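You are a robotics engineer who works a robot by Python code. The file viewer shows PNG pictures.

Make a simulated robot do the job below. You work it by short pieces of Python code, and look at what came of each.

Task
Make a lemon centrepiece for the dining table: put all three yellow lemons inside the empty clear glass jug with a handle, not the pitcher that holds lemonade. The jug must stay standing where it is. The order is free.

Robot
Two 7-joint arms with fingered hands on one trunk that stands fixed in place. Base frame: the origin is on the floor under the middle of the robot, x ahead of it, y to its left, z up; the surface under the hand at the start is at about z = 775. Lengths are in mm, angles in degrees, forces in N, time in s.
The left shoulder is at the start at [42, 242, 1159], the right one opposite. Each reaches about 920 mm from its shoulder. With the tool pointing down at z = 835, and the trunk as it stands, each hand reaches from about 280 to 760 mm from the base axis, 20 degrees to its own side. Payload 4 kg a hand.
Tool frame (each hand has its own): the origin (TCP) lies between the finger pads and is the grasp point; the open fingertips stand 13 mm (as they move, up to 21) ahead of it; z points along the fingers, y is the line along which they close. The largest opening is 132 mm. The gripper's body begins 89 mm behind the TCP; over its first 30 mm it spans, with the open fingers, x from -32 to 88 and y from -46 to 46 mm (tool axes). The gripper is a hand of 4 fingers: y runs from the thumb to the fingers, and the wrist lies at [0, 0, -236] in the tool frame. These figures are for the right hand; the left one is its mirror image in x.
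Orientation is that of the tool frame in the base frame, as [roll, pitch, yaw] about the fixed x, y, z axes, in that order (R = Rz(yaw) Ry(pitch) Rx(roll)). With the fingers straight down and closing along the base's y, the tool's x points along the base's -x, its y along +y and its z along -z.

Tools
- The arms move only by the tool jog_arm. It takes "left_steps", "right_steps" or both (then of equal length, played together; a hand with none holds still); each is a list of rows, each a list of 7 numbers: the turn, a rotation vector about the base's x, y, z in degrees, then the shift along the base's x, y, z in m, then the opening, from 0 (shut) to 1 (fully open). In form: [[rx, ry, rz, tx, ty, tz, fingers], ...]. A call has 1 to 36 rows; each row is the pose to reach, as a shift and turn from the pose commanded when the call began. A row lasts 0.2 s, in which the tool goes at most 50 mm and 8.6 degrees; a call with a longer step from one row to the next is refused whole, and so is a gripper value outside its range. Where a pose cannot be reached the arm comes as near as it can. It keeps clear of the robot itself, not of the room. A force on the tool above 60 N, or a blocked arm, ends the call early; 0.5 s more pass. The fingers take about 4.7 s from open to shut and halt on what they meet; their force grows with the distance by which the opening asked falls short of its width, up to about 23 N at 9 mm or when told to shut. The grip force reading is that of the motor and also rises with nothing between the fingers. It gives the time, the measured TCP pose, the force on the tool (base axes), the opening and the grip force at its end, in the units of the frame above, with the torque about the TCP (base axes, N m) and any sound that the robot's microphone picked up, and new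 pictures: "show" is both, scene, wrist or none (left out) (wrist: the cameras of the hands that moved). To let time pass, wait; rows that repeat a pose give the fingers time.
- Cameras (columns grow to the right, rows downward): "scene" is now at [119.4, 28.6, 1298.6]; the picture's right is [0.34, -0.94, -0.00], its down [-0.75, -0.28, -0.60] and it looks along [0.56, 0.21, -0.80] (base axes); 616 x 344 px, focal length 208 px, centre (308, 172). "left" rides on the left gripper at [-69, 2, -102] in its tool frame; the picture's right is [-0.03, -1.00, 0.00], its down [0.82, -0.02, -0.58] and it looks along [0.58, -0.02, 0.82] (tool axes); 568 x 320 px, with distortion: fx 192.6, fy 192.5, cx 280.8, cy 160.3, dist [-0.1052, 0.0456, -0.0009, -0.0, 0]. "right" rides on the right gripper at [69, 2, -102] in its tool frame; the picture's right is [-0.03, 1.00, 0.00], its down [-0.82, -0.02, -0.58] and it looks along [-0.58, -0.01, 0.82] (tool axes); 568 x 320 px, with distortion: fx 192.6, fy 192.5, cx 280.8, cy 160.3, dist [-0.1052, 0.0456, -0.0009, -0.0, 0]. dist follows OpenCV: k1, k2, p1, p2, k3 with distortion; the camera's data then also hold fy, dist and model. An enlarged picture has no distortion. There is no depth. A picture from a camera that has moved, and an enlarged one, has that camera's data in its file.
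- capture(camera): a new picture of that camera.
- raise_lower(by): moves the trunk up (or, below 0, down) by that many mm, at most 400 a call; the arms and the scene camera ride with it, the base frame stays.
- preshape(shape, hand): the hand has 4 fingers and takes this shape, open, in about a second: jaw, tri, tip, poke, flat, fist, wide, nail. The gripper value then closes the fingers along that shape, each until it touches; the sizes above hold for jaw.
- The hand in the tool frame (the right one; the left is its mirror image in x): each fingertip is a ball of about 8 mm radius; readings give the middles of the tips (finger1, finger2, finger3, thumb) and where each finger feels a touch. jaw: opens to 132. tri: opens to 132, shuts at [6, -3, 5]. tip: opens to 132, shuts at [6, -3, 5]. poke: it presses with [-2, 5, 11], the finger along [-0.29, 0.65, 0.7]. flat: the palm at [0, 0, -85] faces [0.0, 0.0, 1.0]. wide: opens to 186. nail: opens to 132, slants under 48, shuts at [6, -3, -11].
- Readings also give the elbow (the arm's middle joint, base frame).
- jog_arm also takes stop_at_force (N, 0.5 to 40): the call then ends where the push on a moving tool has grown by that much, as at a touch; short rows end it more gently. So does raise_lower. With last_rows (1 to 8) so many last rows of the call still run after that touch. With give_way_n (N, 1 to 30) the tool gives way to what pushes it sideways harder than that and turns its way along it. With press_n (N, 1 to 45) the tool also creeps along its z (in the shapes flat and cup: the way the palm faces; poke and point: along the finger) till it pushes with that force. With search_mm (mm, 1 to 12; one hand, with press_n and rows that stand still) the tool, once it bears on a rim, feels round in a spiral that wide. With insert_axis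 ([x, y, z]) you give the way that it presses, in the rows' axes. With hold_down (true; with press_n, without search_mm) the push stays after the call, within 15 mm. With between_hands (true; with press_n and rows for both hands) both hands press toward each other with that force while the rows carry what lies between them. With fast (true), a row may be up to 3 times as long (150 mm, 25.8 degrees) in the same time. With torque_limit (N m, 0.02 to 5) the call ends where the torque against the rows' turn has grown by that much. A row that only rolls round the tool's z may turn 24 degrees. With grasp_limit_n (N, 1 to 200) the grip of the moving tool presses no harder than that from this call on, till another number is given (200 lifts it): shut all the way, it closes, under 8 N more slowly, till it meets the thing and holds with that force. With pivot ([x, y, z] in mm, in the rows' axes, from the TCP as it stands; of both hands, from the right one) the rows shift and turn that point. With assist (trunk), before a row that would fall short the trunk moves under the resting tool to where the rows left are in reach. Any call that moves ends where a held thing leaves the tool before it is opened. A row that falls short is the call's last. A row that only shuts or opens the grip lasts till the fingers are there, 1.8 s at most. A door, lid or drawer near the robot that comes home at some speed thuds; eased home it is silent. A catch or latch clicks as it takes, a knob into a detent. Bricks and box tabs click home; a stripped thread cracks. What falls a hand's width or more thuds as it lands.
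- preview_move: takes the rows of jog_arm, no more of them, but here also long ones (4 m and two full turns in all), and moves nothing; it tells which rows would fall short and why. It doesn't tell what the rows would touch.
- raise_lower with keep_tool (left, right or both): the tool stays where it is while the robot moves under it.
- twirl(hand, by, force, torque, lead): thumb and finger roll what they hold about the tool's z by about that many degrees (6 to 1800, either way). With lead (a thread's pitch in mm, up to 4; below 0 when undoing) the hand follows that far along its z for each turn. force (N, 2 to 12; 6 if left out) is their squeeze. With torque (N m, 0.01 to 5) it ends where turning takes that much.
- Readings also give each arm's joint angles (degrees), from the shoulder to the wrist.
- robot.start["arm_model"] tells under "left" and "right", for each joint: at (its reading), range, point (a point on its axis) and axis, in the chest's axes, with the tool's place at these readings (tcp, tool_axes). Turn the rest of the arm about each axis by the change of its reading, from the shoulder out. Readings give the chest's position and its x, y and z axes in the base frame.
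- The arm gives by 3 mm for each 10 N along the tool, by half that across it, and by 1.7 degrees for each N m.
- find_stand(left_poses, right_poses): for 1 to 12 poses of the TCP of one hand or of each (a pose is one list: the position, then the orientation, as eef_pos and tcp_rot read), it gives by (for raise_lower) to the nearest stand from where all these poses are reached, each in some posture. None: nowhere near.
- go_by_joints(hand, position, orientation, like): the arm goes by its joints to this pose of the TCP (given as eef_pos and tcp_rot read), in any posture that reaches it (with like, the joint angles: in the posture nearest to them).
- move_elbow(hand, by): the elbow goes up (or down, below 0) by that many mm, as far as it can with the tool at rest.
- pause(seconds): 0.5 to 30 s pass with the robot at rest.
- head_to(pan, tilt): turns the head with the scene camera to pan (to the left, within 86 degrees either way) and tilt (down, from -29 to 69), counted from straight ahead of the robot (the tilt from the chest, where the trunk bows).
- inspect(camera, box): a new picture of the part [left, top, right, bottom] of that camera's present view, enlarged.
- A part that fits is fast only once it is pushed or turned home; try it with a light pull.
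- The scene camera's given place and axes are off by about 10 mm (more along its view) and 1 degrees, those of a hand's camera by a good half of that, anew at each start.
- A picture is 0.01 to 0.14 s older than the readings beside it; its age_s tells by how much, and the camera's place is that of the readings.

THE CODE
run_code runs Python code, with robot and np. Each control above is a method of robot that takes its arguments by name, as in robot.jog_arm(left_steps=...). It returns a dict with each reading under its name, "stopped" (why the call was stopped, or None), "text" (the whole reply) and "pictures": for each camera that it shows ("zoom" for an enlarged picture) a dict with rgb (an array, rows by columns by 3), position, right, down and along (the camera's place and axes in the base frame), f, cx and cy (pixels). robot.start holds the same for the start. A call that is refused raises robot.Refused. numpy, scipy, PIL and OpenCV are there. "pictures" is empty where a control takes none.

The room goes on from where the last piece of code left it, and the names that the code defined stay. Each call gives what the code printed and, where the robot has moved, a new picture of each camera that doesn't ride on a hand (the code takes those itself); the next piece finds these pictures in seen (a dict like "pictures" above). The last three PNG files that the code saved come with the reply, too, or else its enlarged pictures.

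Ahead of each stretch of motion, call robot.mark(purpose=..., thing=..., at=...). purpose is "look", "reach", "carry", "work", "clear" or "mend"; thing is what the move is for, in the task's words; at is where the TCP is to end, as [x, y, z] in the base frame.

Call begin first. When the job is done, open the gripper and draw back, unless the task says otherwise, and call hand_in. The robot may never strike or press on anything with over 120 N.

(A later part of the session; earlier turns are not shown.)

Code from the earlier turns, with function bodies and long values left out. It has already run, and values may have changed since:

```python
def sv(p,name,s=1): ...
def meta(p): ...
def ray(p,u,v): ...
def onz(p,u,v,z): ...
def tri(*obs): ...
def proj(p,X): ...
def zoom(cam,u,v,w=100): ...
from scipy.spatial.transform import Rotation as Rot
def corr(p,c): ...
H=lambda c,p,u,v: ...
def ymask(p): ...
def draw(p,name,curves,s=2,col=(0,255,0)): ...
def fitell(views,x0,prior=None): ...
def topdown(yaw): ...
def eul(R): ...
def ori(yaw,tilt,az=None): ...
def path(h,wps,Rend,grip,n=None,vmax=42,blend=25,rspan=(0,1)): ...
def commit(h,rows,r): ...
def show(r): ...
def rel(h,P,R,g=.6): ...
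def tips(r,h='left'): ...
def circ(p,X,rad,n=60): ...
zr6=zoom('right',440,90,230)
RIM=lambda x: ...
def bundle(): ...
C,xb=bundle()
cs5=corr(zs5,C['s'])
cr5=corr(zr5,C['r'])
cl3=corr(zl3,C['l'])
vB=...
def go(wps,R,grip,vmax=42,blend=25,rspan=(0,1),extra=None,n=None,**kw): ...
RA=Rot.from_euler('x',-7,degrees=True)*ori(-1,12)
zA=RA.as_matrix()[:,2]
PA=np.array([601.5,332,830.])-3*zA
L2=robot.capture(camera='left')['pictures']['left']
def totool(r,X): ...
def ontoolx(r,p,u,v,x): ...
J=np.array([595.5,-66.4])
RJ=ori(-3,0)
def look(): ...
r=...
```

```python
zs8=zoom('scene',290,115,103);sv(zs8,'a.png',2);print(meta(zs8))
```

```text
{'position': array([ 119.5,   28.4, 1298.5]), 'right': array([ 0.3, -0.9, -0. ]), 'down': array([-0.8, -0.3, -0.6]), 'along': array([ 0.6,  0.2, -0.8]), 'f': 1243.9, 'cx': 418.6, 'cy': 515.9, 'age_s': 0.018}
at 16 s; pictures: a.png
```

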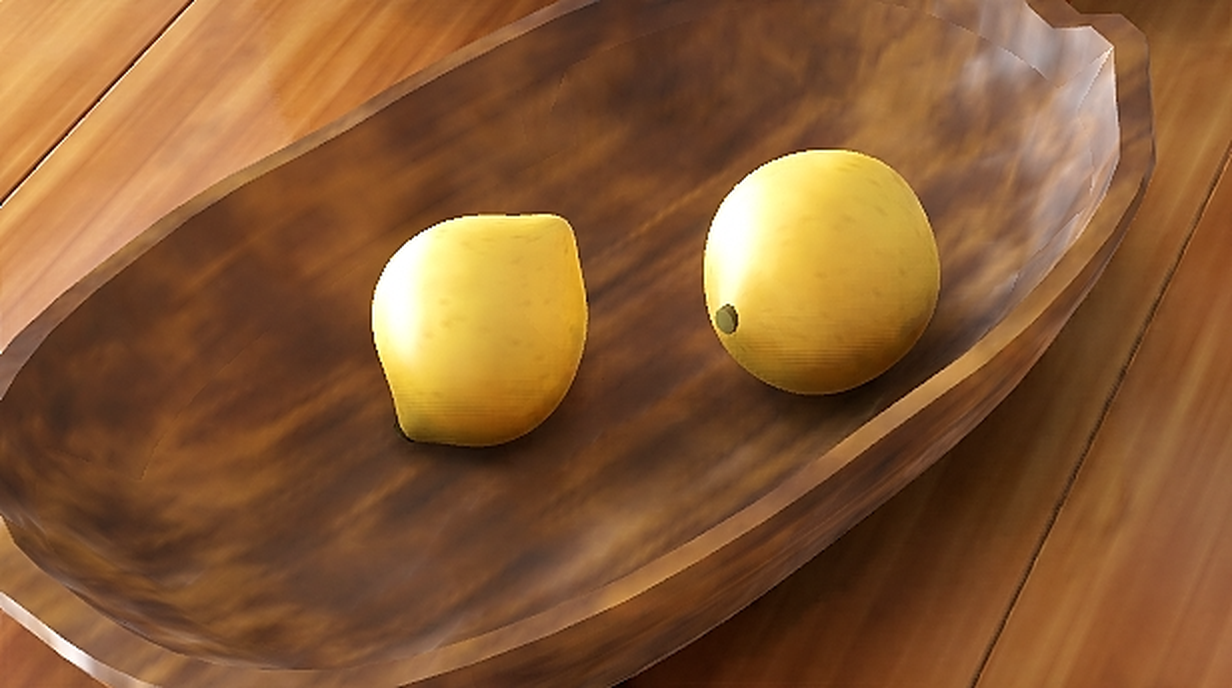

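```python
cL2=corr(L2,C['l']);cs8=corr(zs8,C['s'])
vB2=vB+[(cs8,[(545,420),(500,444),(460,445),(392,400)]),(cL2,[(371,105),(390,45),(420,8),(604,110),(590,185),(545,230),(480,238),(420,205),(385,160)])]
print('B',fitell(vB2,[659,349,831,-35,40,37,30]))
vC=[(cs5,[(704,265),(720,205),(770,163),(830,149),(890,170),(930,225),(941,280),(915,345),(860,386),(810,394),(755,372)]),(cr5,[(298,505),(320,440),(370,401),(420,390),(495,440),(507,490),(480,548),(420,585),(370,588)]),(cl3,[(669,5),(690,52),(810,98),(870,62),(920,5)]),(cL2,[(693,5),(712,42),(815,72),(870,42),(912,5)])]
print('C',fitell(vC,[710,261,838,-25,-8,42,33]))
print(tri((cr5,330/2,584/2),(corr(zr6,C['r']),874/2,600/2)))
```

```text
B (array([657.8, 348.6, 833.5, -17.8,  46. ,  34.1,  31.3]), 1.26)
C (array([715.1, 262.2, 834.2,  -8.1, -21.7,  41. ,  34.7]), 0.88)
(array([756.5, 248.6, 821.2]), [4.1, 4.1])
at 16 s; pictures: none, as the robot has not moved
```

```python
def go(wps,R,grip,vmax=42,blend=25,rspan=(0,1),extra=None,n=None,first=None,**kw):
    rows=path('left',wps,R,grip,vmax=vmax,blend=blend,rspan=rspan,n=n)
    if first:
        for i in range(first[1]):rows[i][6]=first[0]
    if extra: rows+= [rows[-1][:6]+[g] for g in extra]
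    t=robot.preview_move(left_steps=rows)['text']
    assert t.startswith('every row is in reach'),t
    r=robot.jog_arm(left_steps=rows,**kw);commit('left',rows,r);show(r);print(len(rows),r.get('left_touch'),r.get('heard'));return r
RB=ori(-32,24);zB=RB.as_matrix()[:,2]
PB=np.array([660,350,833.])-3*zB
robot.mark(purpose='reach',thing='second yellow lemon',at=PB.tolist())
r=go([[595,-66,1055],[597,150,1040],PB-125*zB,PB],RB,75/132,vmax=38,blend=22,rspan=(.1,.8),first=(57/132,4),extra=[0,0])
sv(robot.capture(camera='left')['pictures']['left'],'a.png',2);sv(zoom('scene',285,105,130),'b.png',2)
```

```text
stopped None
clock 22.7
left_eef_pos [658.0, 350.0, 834.0]
left_tcp_rot [-180.0, 23.8, 148.1]
left_force [0.1, 0.5, -0.3]
left_gripper_width 46.6
left_finger_force 10.2
left_fingertips [[-17.6, 30.2, 5.7], [18.1, 31.8, 4.5], [17.6, -30.7, 4.7], [-18.2, -30.6, 4.2]]
left_joint angles [99.5, 50.9, -116.9, 77.9, -77.3, 44.4, -99.9]
left_elbow [282.7, 499.6, 1166.7]
23 [[-16.0, 24.4, 4.4], [16.7, 26.5, 3.5], [16.3, -26.4, 5.7], [-14.8, -24.7, 5.2]] None
at 23 s; pictures: scene, a.png, b.png
```

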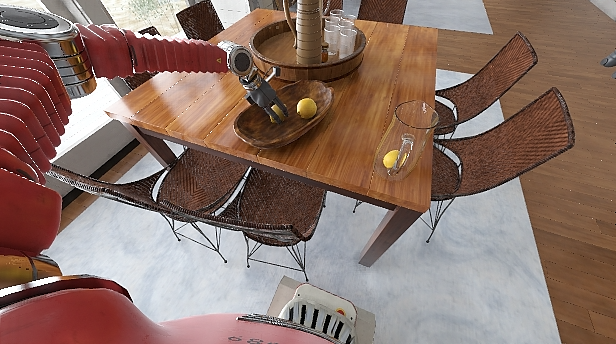

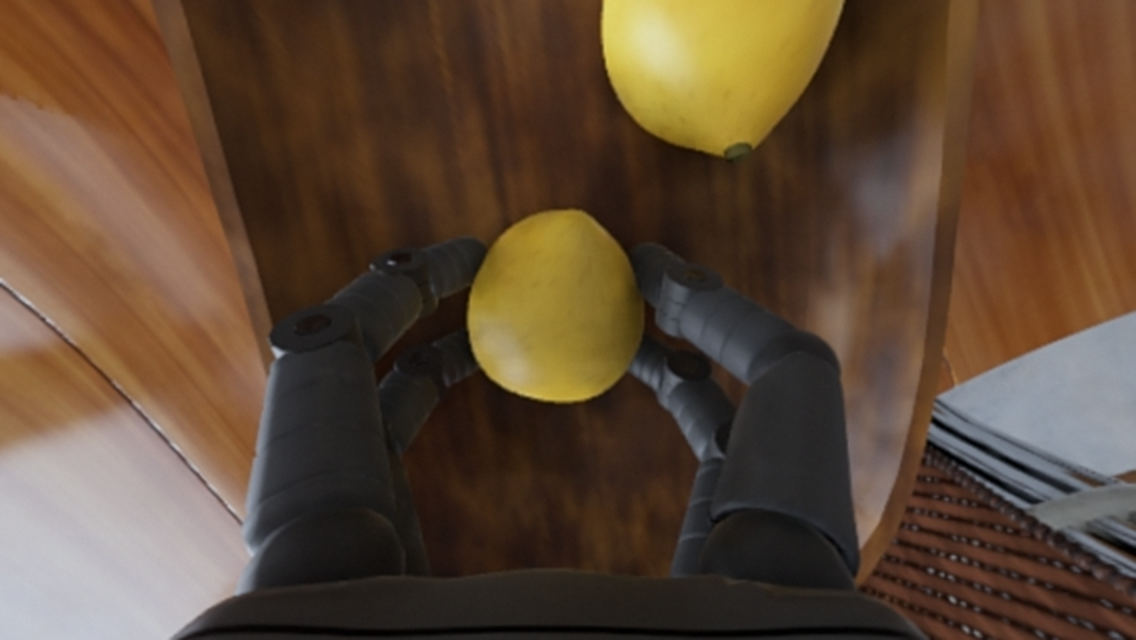

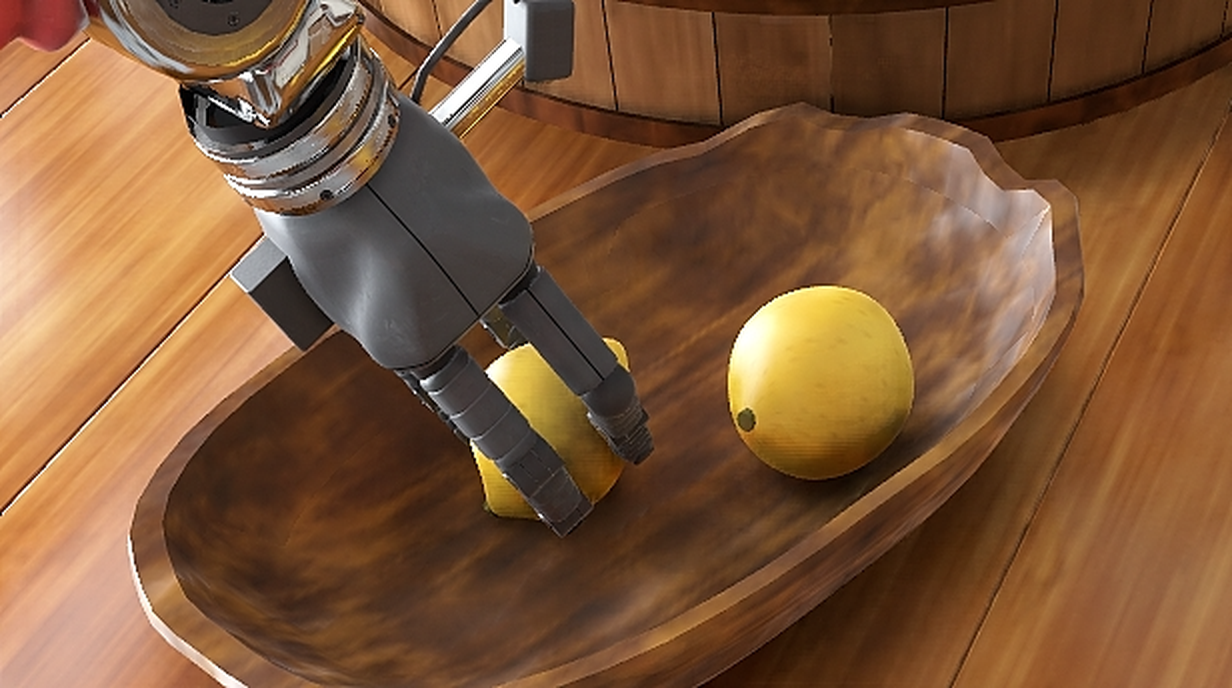

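```python
L5=robot.capture(camera='left')['pictures']['left']
robot.mark(purpose='carry',thing='second lemon to the glass jug',at=[595,-66,1001])
r=go([PB+[-25,5,110],[598,190,1070],[596.3,-66,1070],[596.3,-66,1001]],RJ,0,vmax=38,blend=20,rspan=(.08,.75))
ok=(not r['stopped']) and np.linalg.norm(np.array(r['left_eef_pos'][:2])-[594.6,-66.4])<4 and r['left_gripper_width']>40
if ok:
    robot.mark(purpose='clear',thing='second lemon in the glass jug',at=[595,-66,1001])
    r=robot.jog_arm(left_steps=[[0,0,0,0,0,0,60/132]]);show(r);print(r.get('left_touch'),r.get('heard'))
V5=look()
```

```text
stopped None
clock 27.5
left_eef_pos [595.2, -66.1, 1000.2]
left_tcp_rot [-179.7, -0.2, 177.3]
left_force [0.2, -1.0, -2.3]
left_gripper_width 46.5
left_finger_force 10.7
left_fingertips [[-17.6, 30.2, 5.7], [18.1, 31.8, 4.5], [17.6, -30.7, 4.7], [-18.2, -30.6, 4.2]]
left_joint angles [113.5, -6.1, -113.2, 52.4, -59.6, 82.8, -40.2]
left_elbow [375.4, 177.6, 1258.5]
22 [[-16.9, 25.3, 4.1], [16.0, 26.2, 3.7], [16.0, -25.2, 5.6], [-14.8, -25.0, 5.1]] None
stopped None
clock 28.7
left_eef_pos [596.0, -67.3, 1001.7]
left_tcp_rot [-179.7, -0.2, 177.3]
left_force [-0.2, -0.4, 0.4]
left_gripper_width 59.7
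left_finger_force 0.1
left_fingertips [[-17.6, 38.4, 4.9], [18.0, 38.4, 4.4], [18.2, -38.5, 4.3], [-17.6, -37.4, 4.5]]
left_joint angles [113.6, -6.1, -113.1, 52.4, -59.5, 82.8, -40.2]
left_elbow [375.3, 175.0, 1257.5]
None thud
at 29 s; pictures: scene, a.png, b.png, c.png
```

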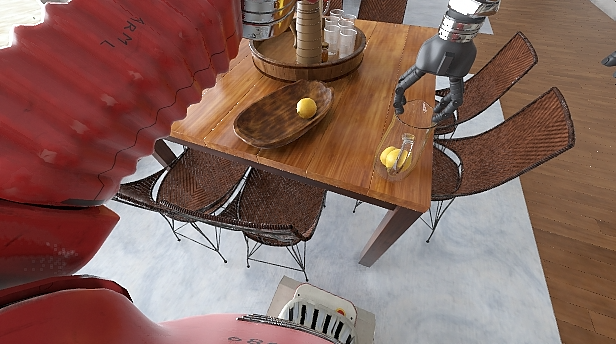

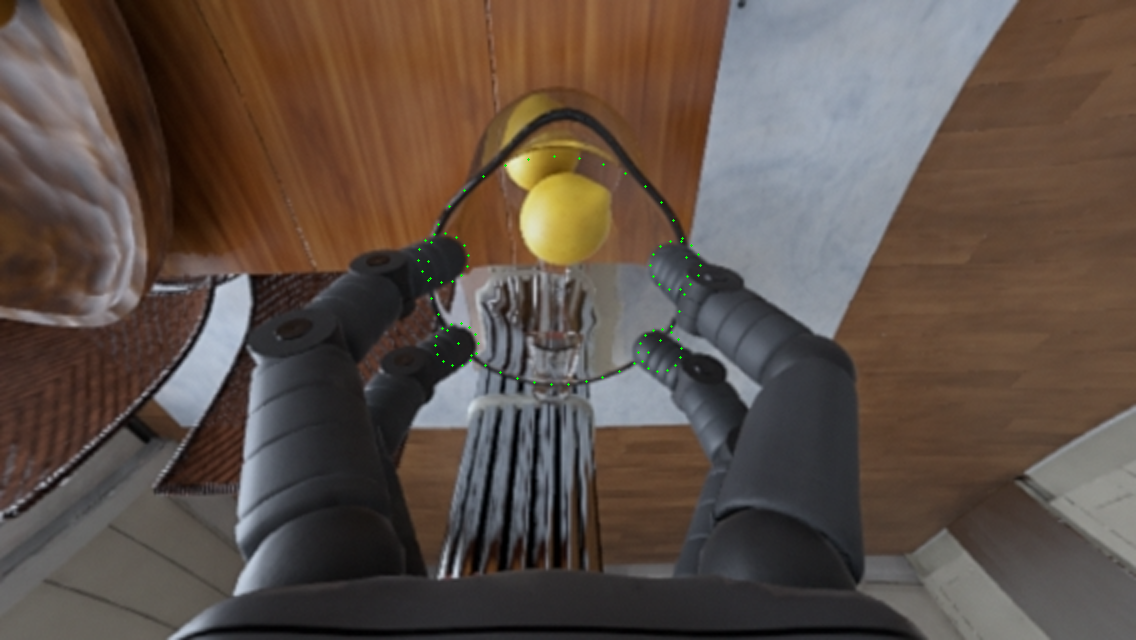

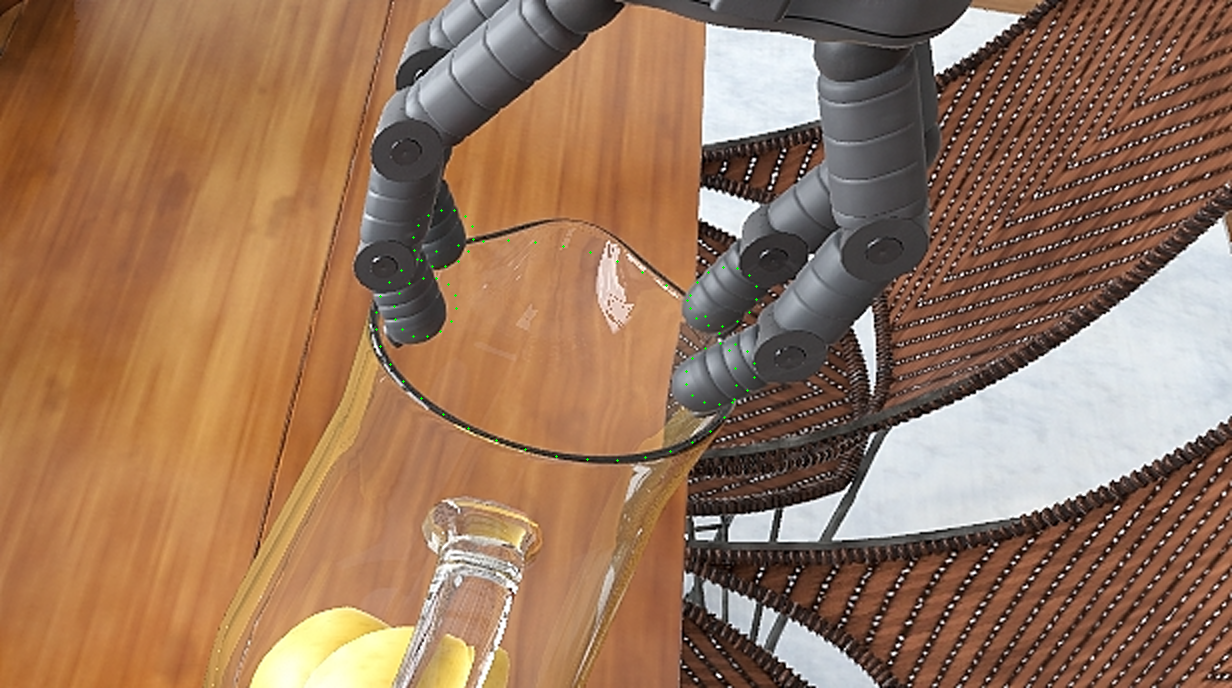

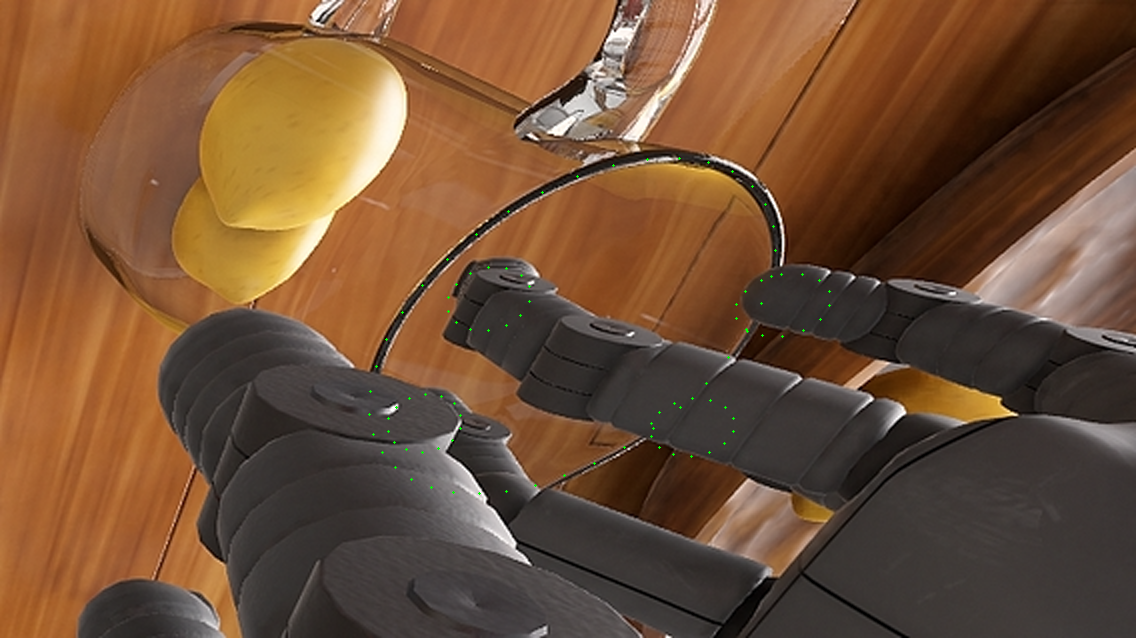

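```python
cL5=corr(L5,C['l'])
vC2=vC+[(cL5,[(601,20),(608,75),(635,120),(680,147),(785,112),(820,60),(842,8)])]
print('C',fitell(vC2,[710,261,838,-25,-8,42,33]));print(tri((cL5,738/2,151/2),(cL2,766/2,69/2),(cs5,726/2,319/2)))
# inner edge of the bowl's rim
for z in [835,840,845,850]:
    a=np.array([onz(cL5,q[0]/2,q[1]/2,z)[:2] for q in [(946,5),(945,100),(937,220)]])
    b=np.array([onz(cs8,q[0]/2,q[1]/2,z)[:2] for q in [(1085,230),(1030,295),(960,358),(880,418),(780,483)]])
    print(z,a.ravel(),'|',b.ravel())
for tilt in [5,10,15]:
    RC=Rot.from_rotvec(np.radians(-17)*np.array([np.cos(np.radians(-19)),np.sin(np.radians(-19)),0]))*ori(-19,tilt);zC=RC.as_matrix()[:,2]
    PC=np.array([716.5,262.5,834.5])-3*zC
    rows=path('left',[[596,-66,1055],[630,120,1050],PC-125*zC,PC],RC,73/132,vmax=38,blend=22,rspan=(.1,.8))
    print(tilt,robot.preview_move(left_steps=rows)['text'].split('\n')[0],(RC.apply([[-18,44.5,5],[18,44.5,5],[18,-44.5,5],[-18,-44.5,5]])+PC).ravel())
```

```text
C (array([714.1, 261.6, 835.3, -16.4,  -9.3,  39. ,  34.4]), 0.9)
(array([673.7, 275.6, 844.1]), [1.2, 1.5, 0.4])
835 [680.5 197.1 654.9 204.1 619.4 218.2] | [761.5 193.4 725.8 199.4 691.3 209.5 658.5 222.3 623.3 239. ]
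840 [680.4 202.6 655.8 209.3 621.6 222.9] | [754.7 191.6 719.5 197.6 685.3 207.5 652.8 220.2 618.  236.7]
845 [680.3 208.  656.7 214.5 623.9 227.5] | [747.9 189.9 713.1 195.7 679.2 205.6 647.2 218.1 612.7 234.5]
850 [680.2 213.5 657.6 219.7 626.2 232.2] | [741.2 188.1 706.7 193.9 673.2 203.6 641.5 216.  607.4 232.2]
5 left hand would fall short: row 14, 15, 16, 17, 18, 19 (row 14: the arm is stretched; short by 6.0 mm and 0.0 degrees; the last pose is in reach with the trunk moved by -50.0 mm; with assist the robot looks for a place from which the rows are in reach) [747.4 296.7 821.1 713.2 307.5 818.1 685.5 227.1 844.1 719.7 216.3 847.1]
10 every row is in reach [747.6 297.2 822.6 713.4 307.  816.6 685.7 226.5 842.6 719.8 216.7 848.6]
15 every row is in reach [747.5 297.7 824.1 713.8 306.4 815.2 686.1 225.9 841.2 719.8 217.2 850.1]
at 29 s; pictures: scene
```

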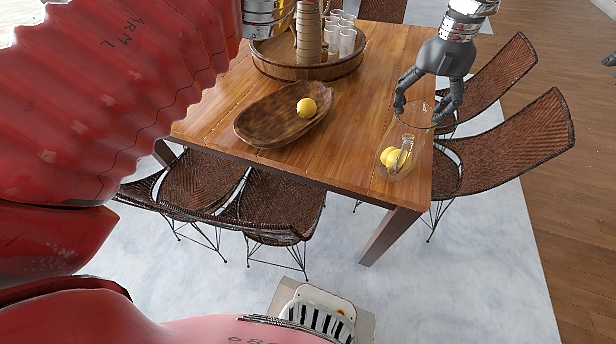

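```python
RC=Rot.from_rotvec(np.radians(-15)*np.array([np.cos(np.radians(-19)),np.sin(np.radians(-19)),0]))*ori(-19,15);zC=RC.as_matrix()[:,2]
PC=np.array([715.5,262,835.])-3*zC
robot.mark(purpose='reach',thing='third yellow lemon',at=PC.tolist())
r=go([[596,-66,1055],[625,130,1040],PC-125*zC,PC],RC,78/132,vmax=38,blend=22,rspan=(.1,.8),first=(60/132,4),extra=[0,0])
sv(robot.capture(camera='left')['pictures']['left'],'a.png',2);sv(zoom('scene',295,100,130),'b.png',2)
```

```text
stopped None
clock 34.8
left_eef_pos [712.1, 261.9, 835.8]
left_tcp_rot [-164.3, 14.3, 165.1]
left_force [0.4, -0.6, 0.7]
left_gripper_width 51.0
left_finger_force 9.8
left_fingertips [[-17.4, 32.7, 5.2], [18.1, 33.4, 5.0], [17.0, -33.0, 4.9], [-19.5, -33.3, 4.9]]
left_joint angles [92.5, 30.1, -108.5, 47.1, -59.9, 61.1, -98.2]
left_elbow [361.3, 393.0, 1136.3]
21 [[-17.2, 28.6, 5.6], [17.0, 27.9, 3.6], [15.9, -26.7, 5.6], [-15.7, -27.5, 4.6]] None
at 35 s; pictures: scene, a.png, b.png
```

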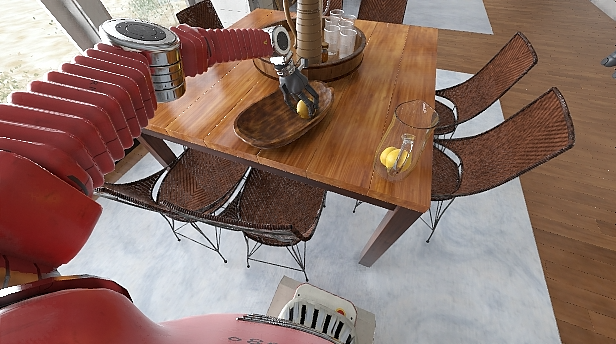

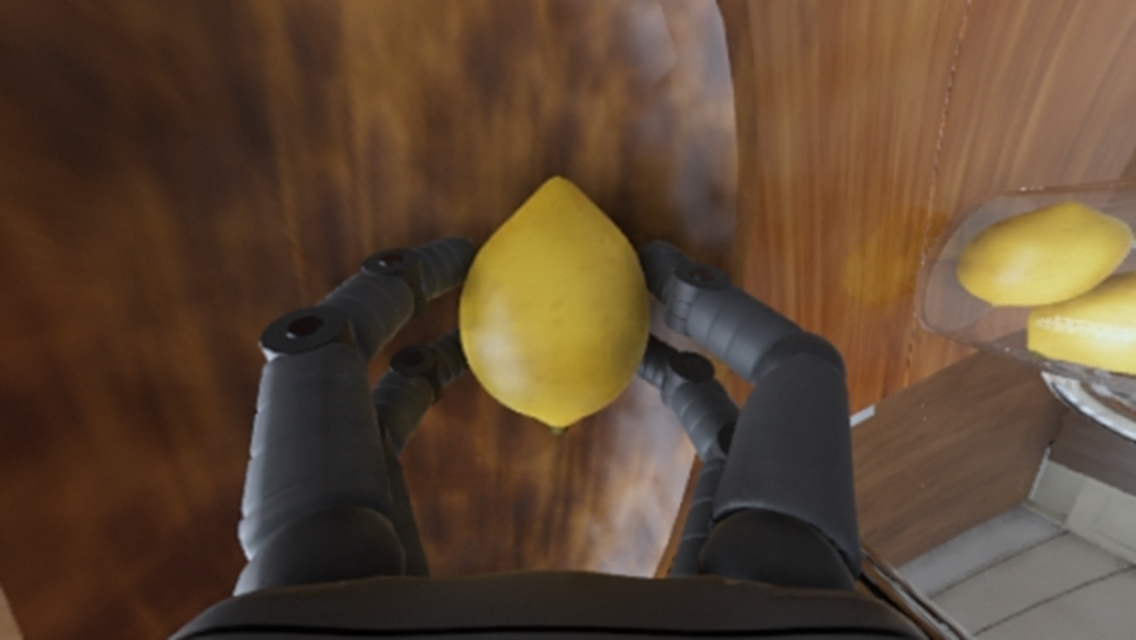

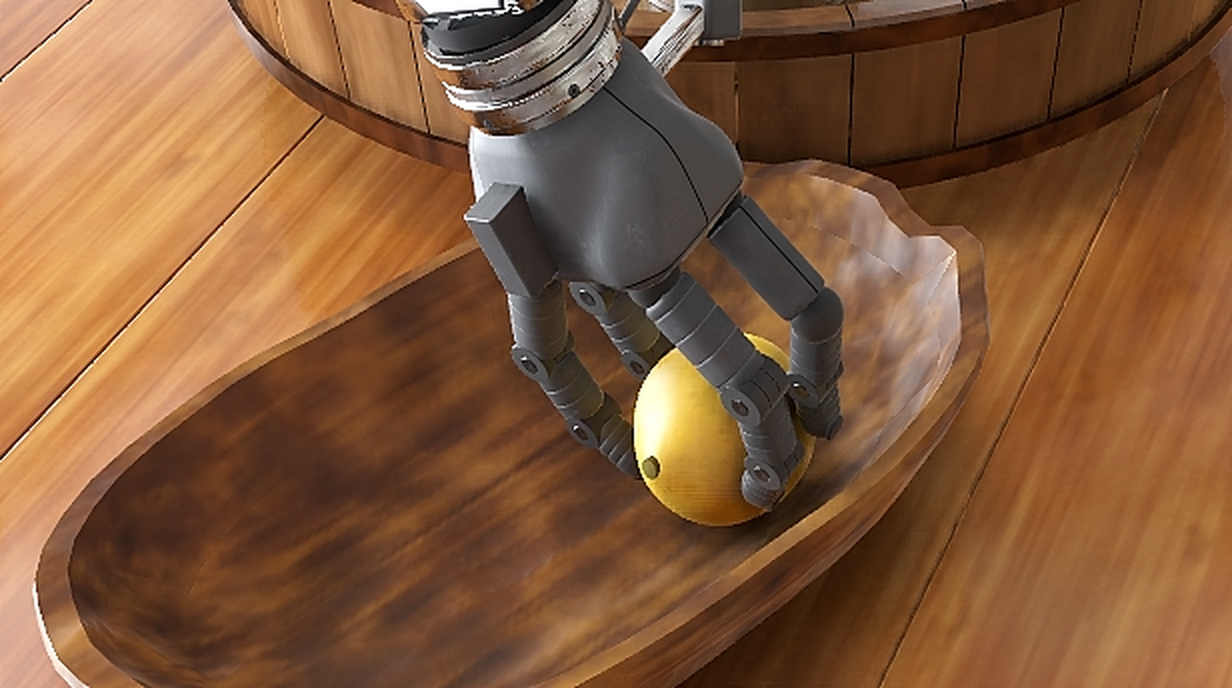

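```python
L6=robot.capture(camera='left')['pictures']['left'];zs9=zoom('scene',295,100,130)
X,e=tri((corr(L6,C['l']),557/2,431/2),(corr(zs9,C['s']),651/2,466/2));print('stem',totool(r,X),e)
for x in [-34,-37,-40,-43]:print(ontoolx(r,L6,558/2,177/2,x))
q=fitell([(corr(L6,C['l']),[(460,310),(470,265),(500,225),(615,225),(642,268),(650,315),(638,368),(600,408),(505,405),(470,365)]),(corr(zs9,C['s']),[(633,430),(645,380),(672,352),(670,505),(715,526),(752,519),(770,342)])],[714,262,835,-18,-12,42,33]);print(q,totool(r,q[0][:3]))
```

```text
stem [ 37.5  -1.1 -19.1] [0.9, 0.9]
[-34.    1.5  49.7]
[-37.    1.5  38. ]
[-40.    1.5  26.3]
[-43.    1.5  14.6]
(array([712.5, 263.1, 837.1,  -7.5,  19.7,  37.2,  32.5]), 0.82) [-0.4  0.9 -1.6]
at 35 s; pictures: 096_zoom.png
```

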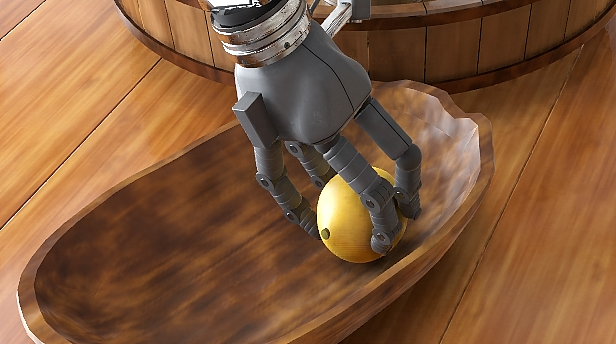

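```python
robot.mark(purpose='carry',thing='third lemon to the glass jug',at=[594,-66,1002])
r=go([PC+[-25,15,115],[615,130,1075],[595,-66,1075],[595,-66,1002.5]],RJ,0,vmax=36,blend=20,rspan=(.12,.78))
ok=(not r['stopped']) and np.linalg.norm(np.array(r['left_eef_pos'][:2])-[594,-66.4])<4 and r['left_gripper_width']>45
if ok:
    robot.mark(purpose='clear',thing='third lemon in the glass jug',at=[594,-66,1002])
    r=robot.jog_arm(left_steps=[[0,0,0,0,0,0,67/132]]);show(r);print(r.get('left_touch'),r.get('heard'))
V6=look()
```

```text
stopped None
clock 39.5
left_eef_pos [594.2, -67.4, 1001.3]
left_tcp_rot [-179.9, -0.1, 176.8]
left_force [-0.4, 0.1, -2.8]
left_gripper_width 50.7
left_finger_force 10.3
left_fingertips [[-17.4, 32.7, 5.2], [18.1, 33.4, 5.0], [17.0, -33.0, 4.9], [-19.5, -33.3, 4.9]]
left_joint angles [113.7, -5.8, -113.0, 53.0, -59.8, 82.8, -40.0]
left_elbow [372.8, 176.9, 1258.2]
21 [[-17.4, 26.2, 5.2], [17.1, 28.0, 4.4], [15.8, -26.8, 5.1], [-16.2, -27.6, 5.2]] None
stopped None
clock 40.8
left_eef_pos [594.2, -66.7, 1003.1]
left_tcp_rot [-179.9, -0.1, 176.8]
left_force [-0.1, 0.7, -0.6]
left_gripper_width 65.9
left_finger_force 0.1
left_fingertips [[-18.8, 41.0, 5.2], [18.1, 41.2, 5.2], [18.1, -40.5, 4.7], [-18.5, -40.7, 4.8]]
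left_joint angles [113.7, -5.9, -112.9, 52.7, -59.8, 82.9, -40.2]
left_elbow [372.8, 176.9, 1258.2]
None None
at 41 s; pictures: scene, a.png, b.png, c.png
```

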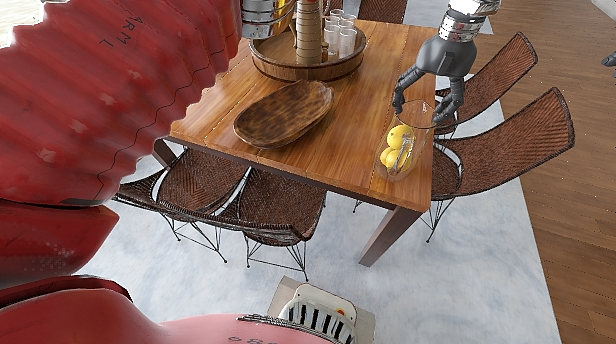

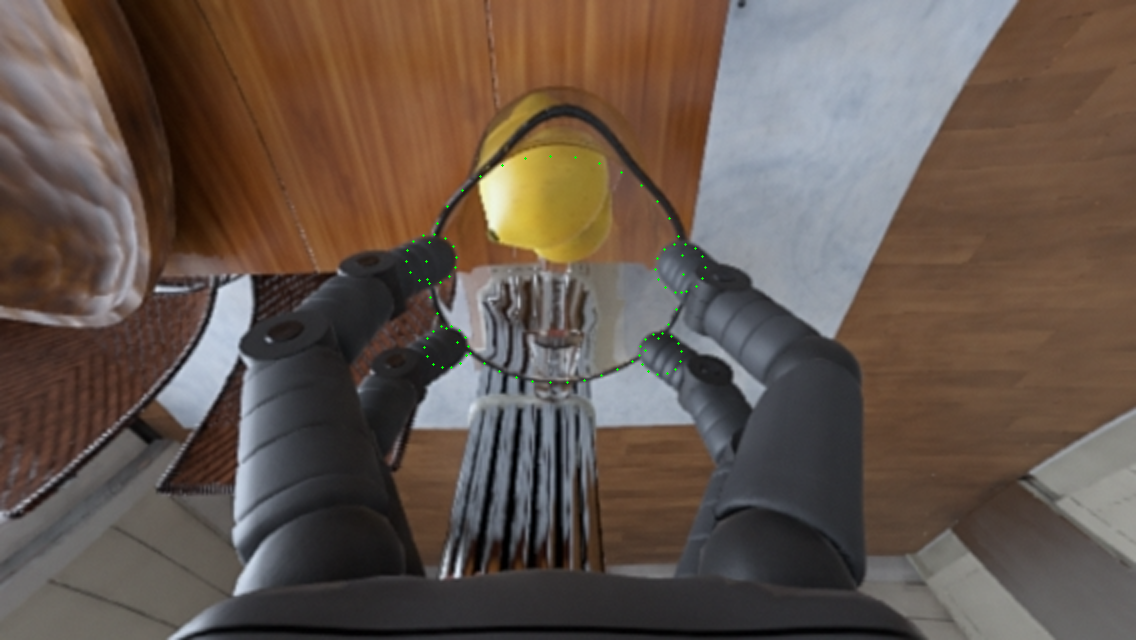

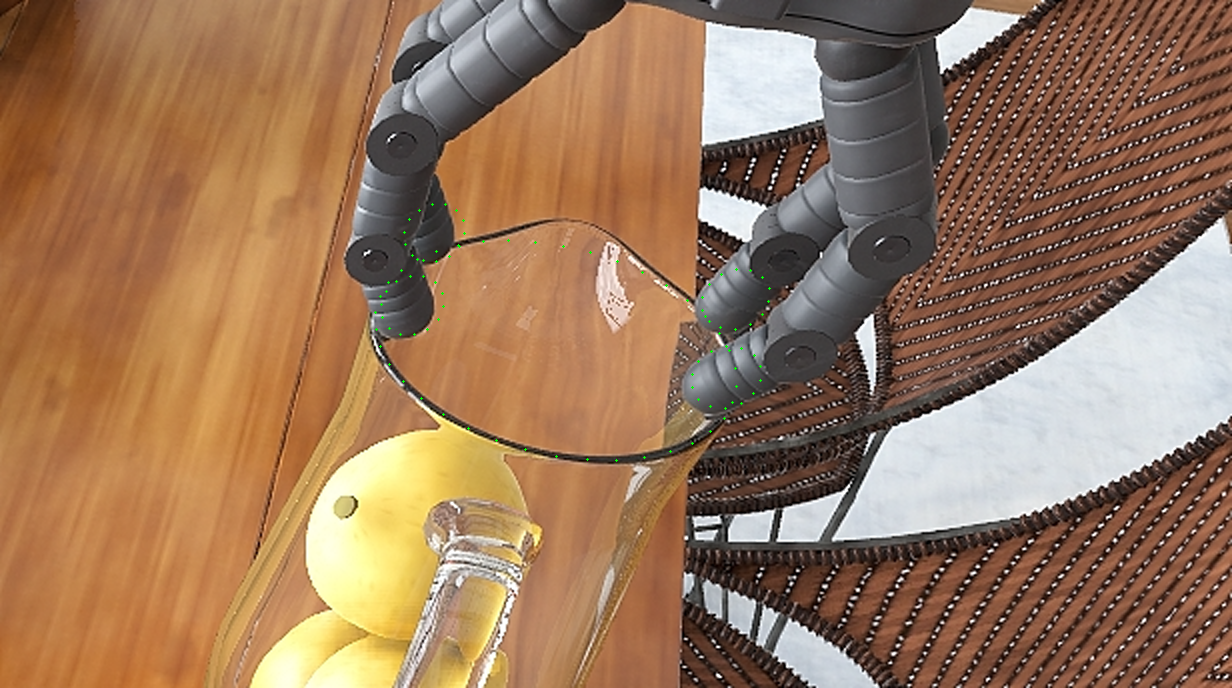

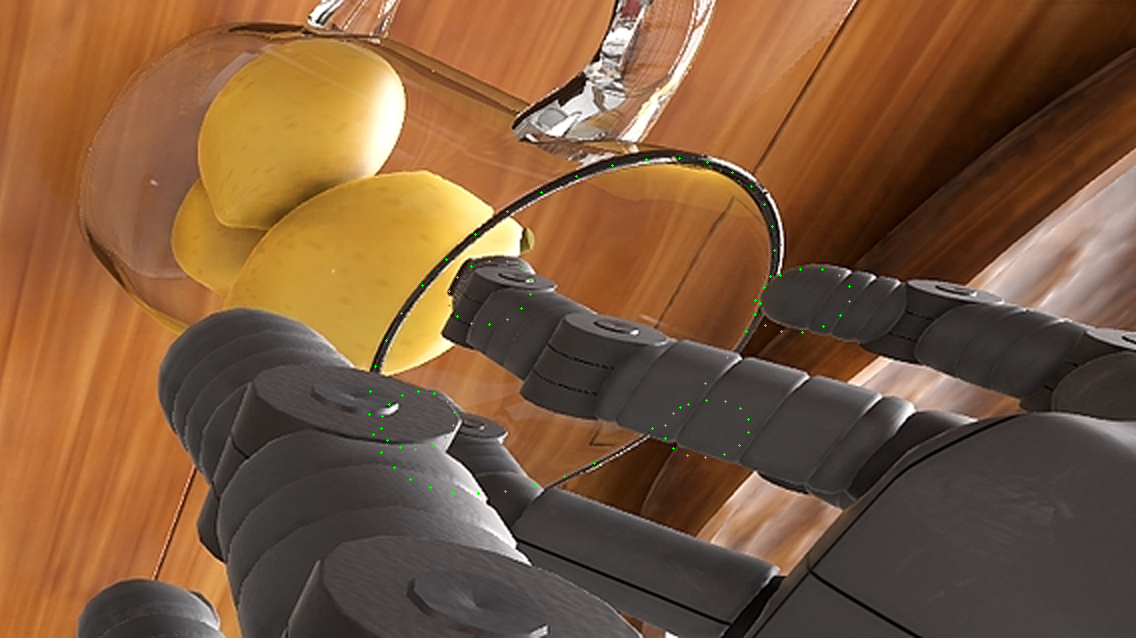

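```python
robot.mark(purpose='clear',thing='glass jug with the three lemons',at=[510,200,1160])
r=go([[595,-66,1070],[510,200,1160]],RJ,1.0,vmax=36,blend=22,first=(67/132,3))
f1=zoom('scene',408,140,170);f2=robot.inspect(camera='scene',box=[220,0,450,190])['pictures']['zoom']
print('top lemon stem',tri((corr(V6[1],C['s']),346/2,507/2),(corr(V6[2],C['r']),529/2,239/2)))
sv(f1,'a.png',2);sv(f2,'b.png',2)
```

```text
stopped None
clock 43.9
left_eef_pos [509.3, 198.2, 1160.8]
left_tcp_rot [-179.8, 0.0, 176.8]
left_force [0.6, -0.4, 0.8]
left_gripper_width 131.3
left_finger_force 0.1
left_fingertips [[-18.4, 74.1, 4.4], [17.8, 73.9, 5.4], [18.8, -73.7, 5.6], [-17.8, -74.3, 4.1]]
left_joint angles [137.0, 35.8, -113.1, 90.3, -56.7, 93.8, -44.4]
left_elbow [275.2, 426.5, 1355.1]
13 None None
top lemon stem (array([587. , -30. , 916.4]), [0.7, 0.7])
at 44 s; pictures: scene, a.png, b.png
```

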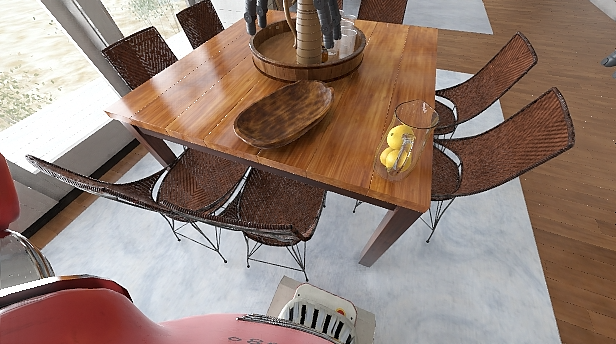

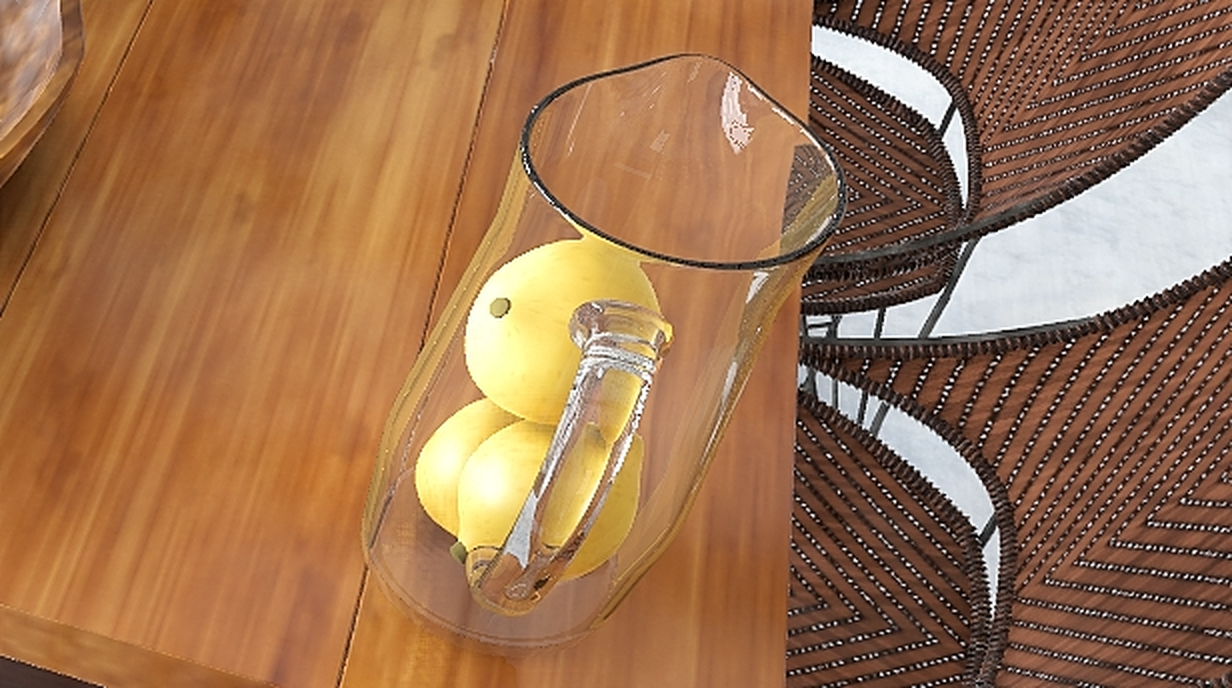

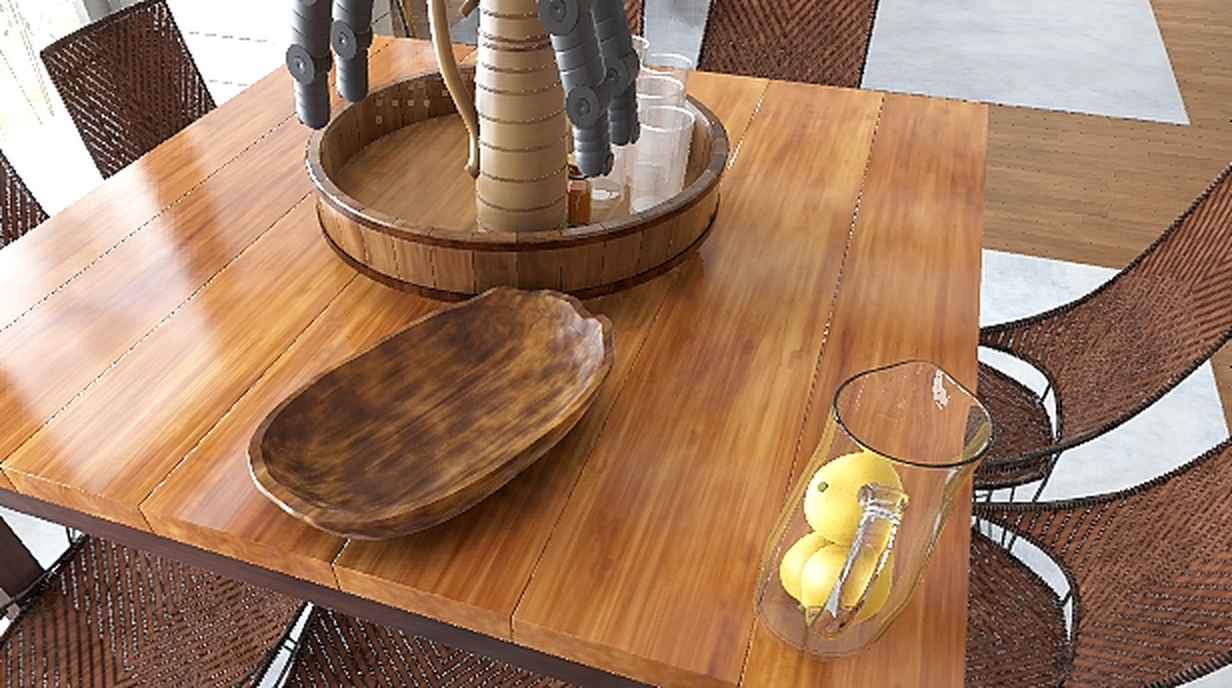

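Request:
hand_in()

```text
Handed in.
```

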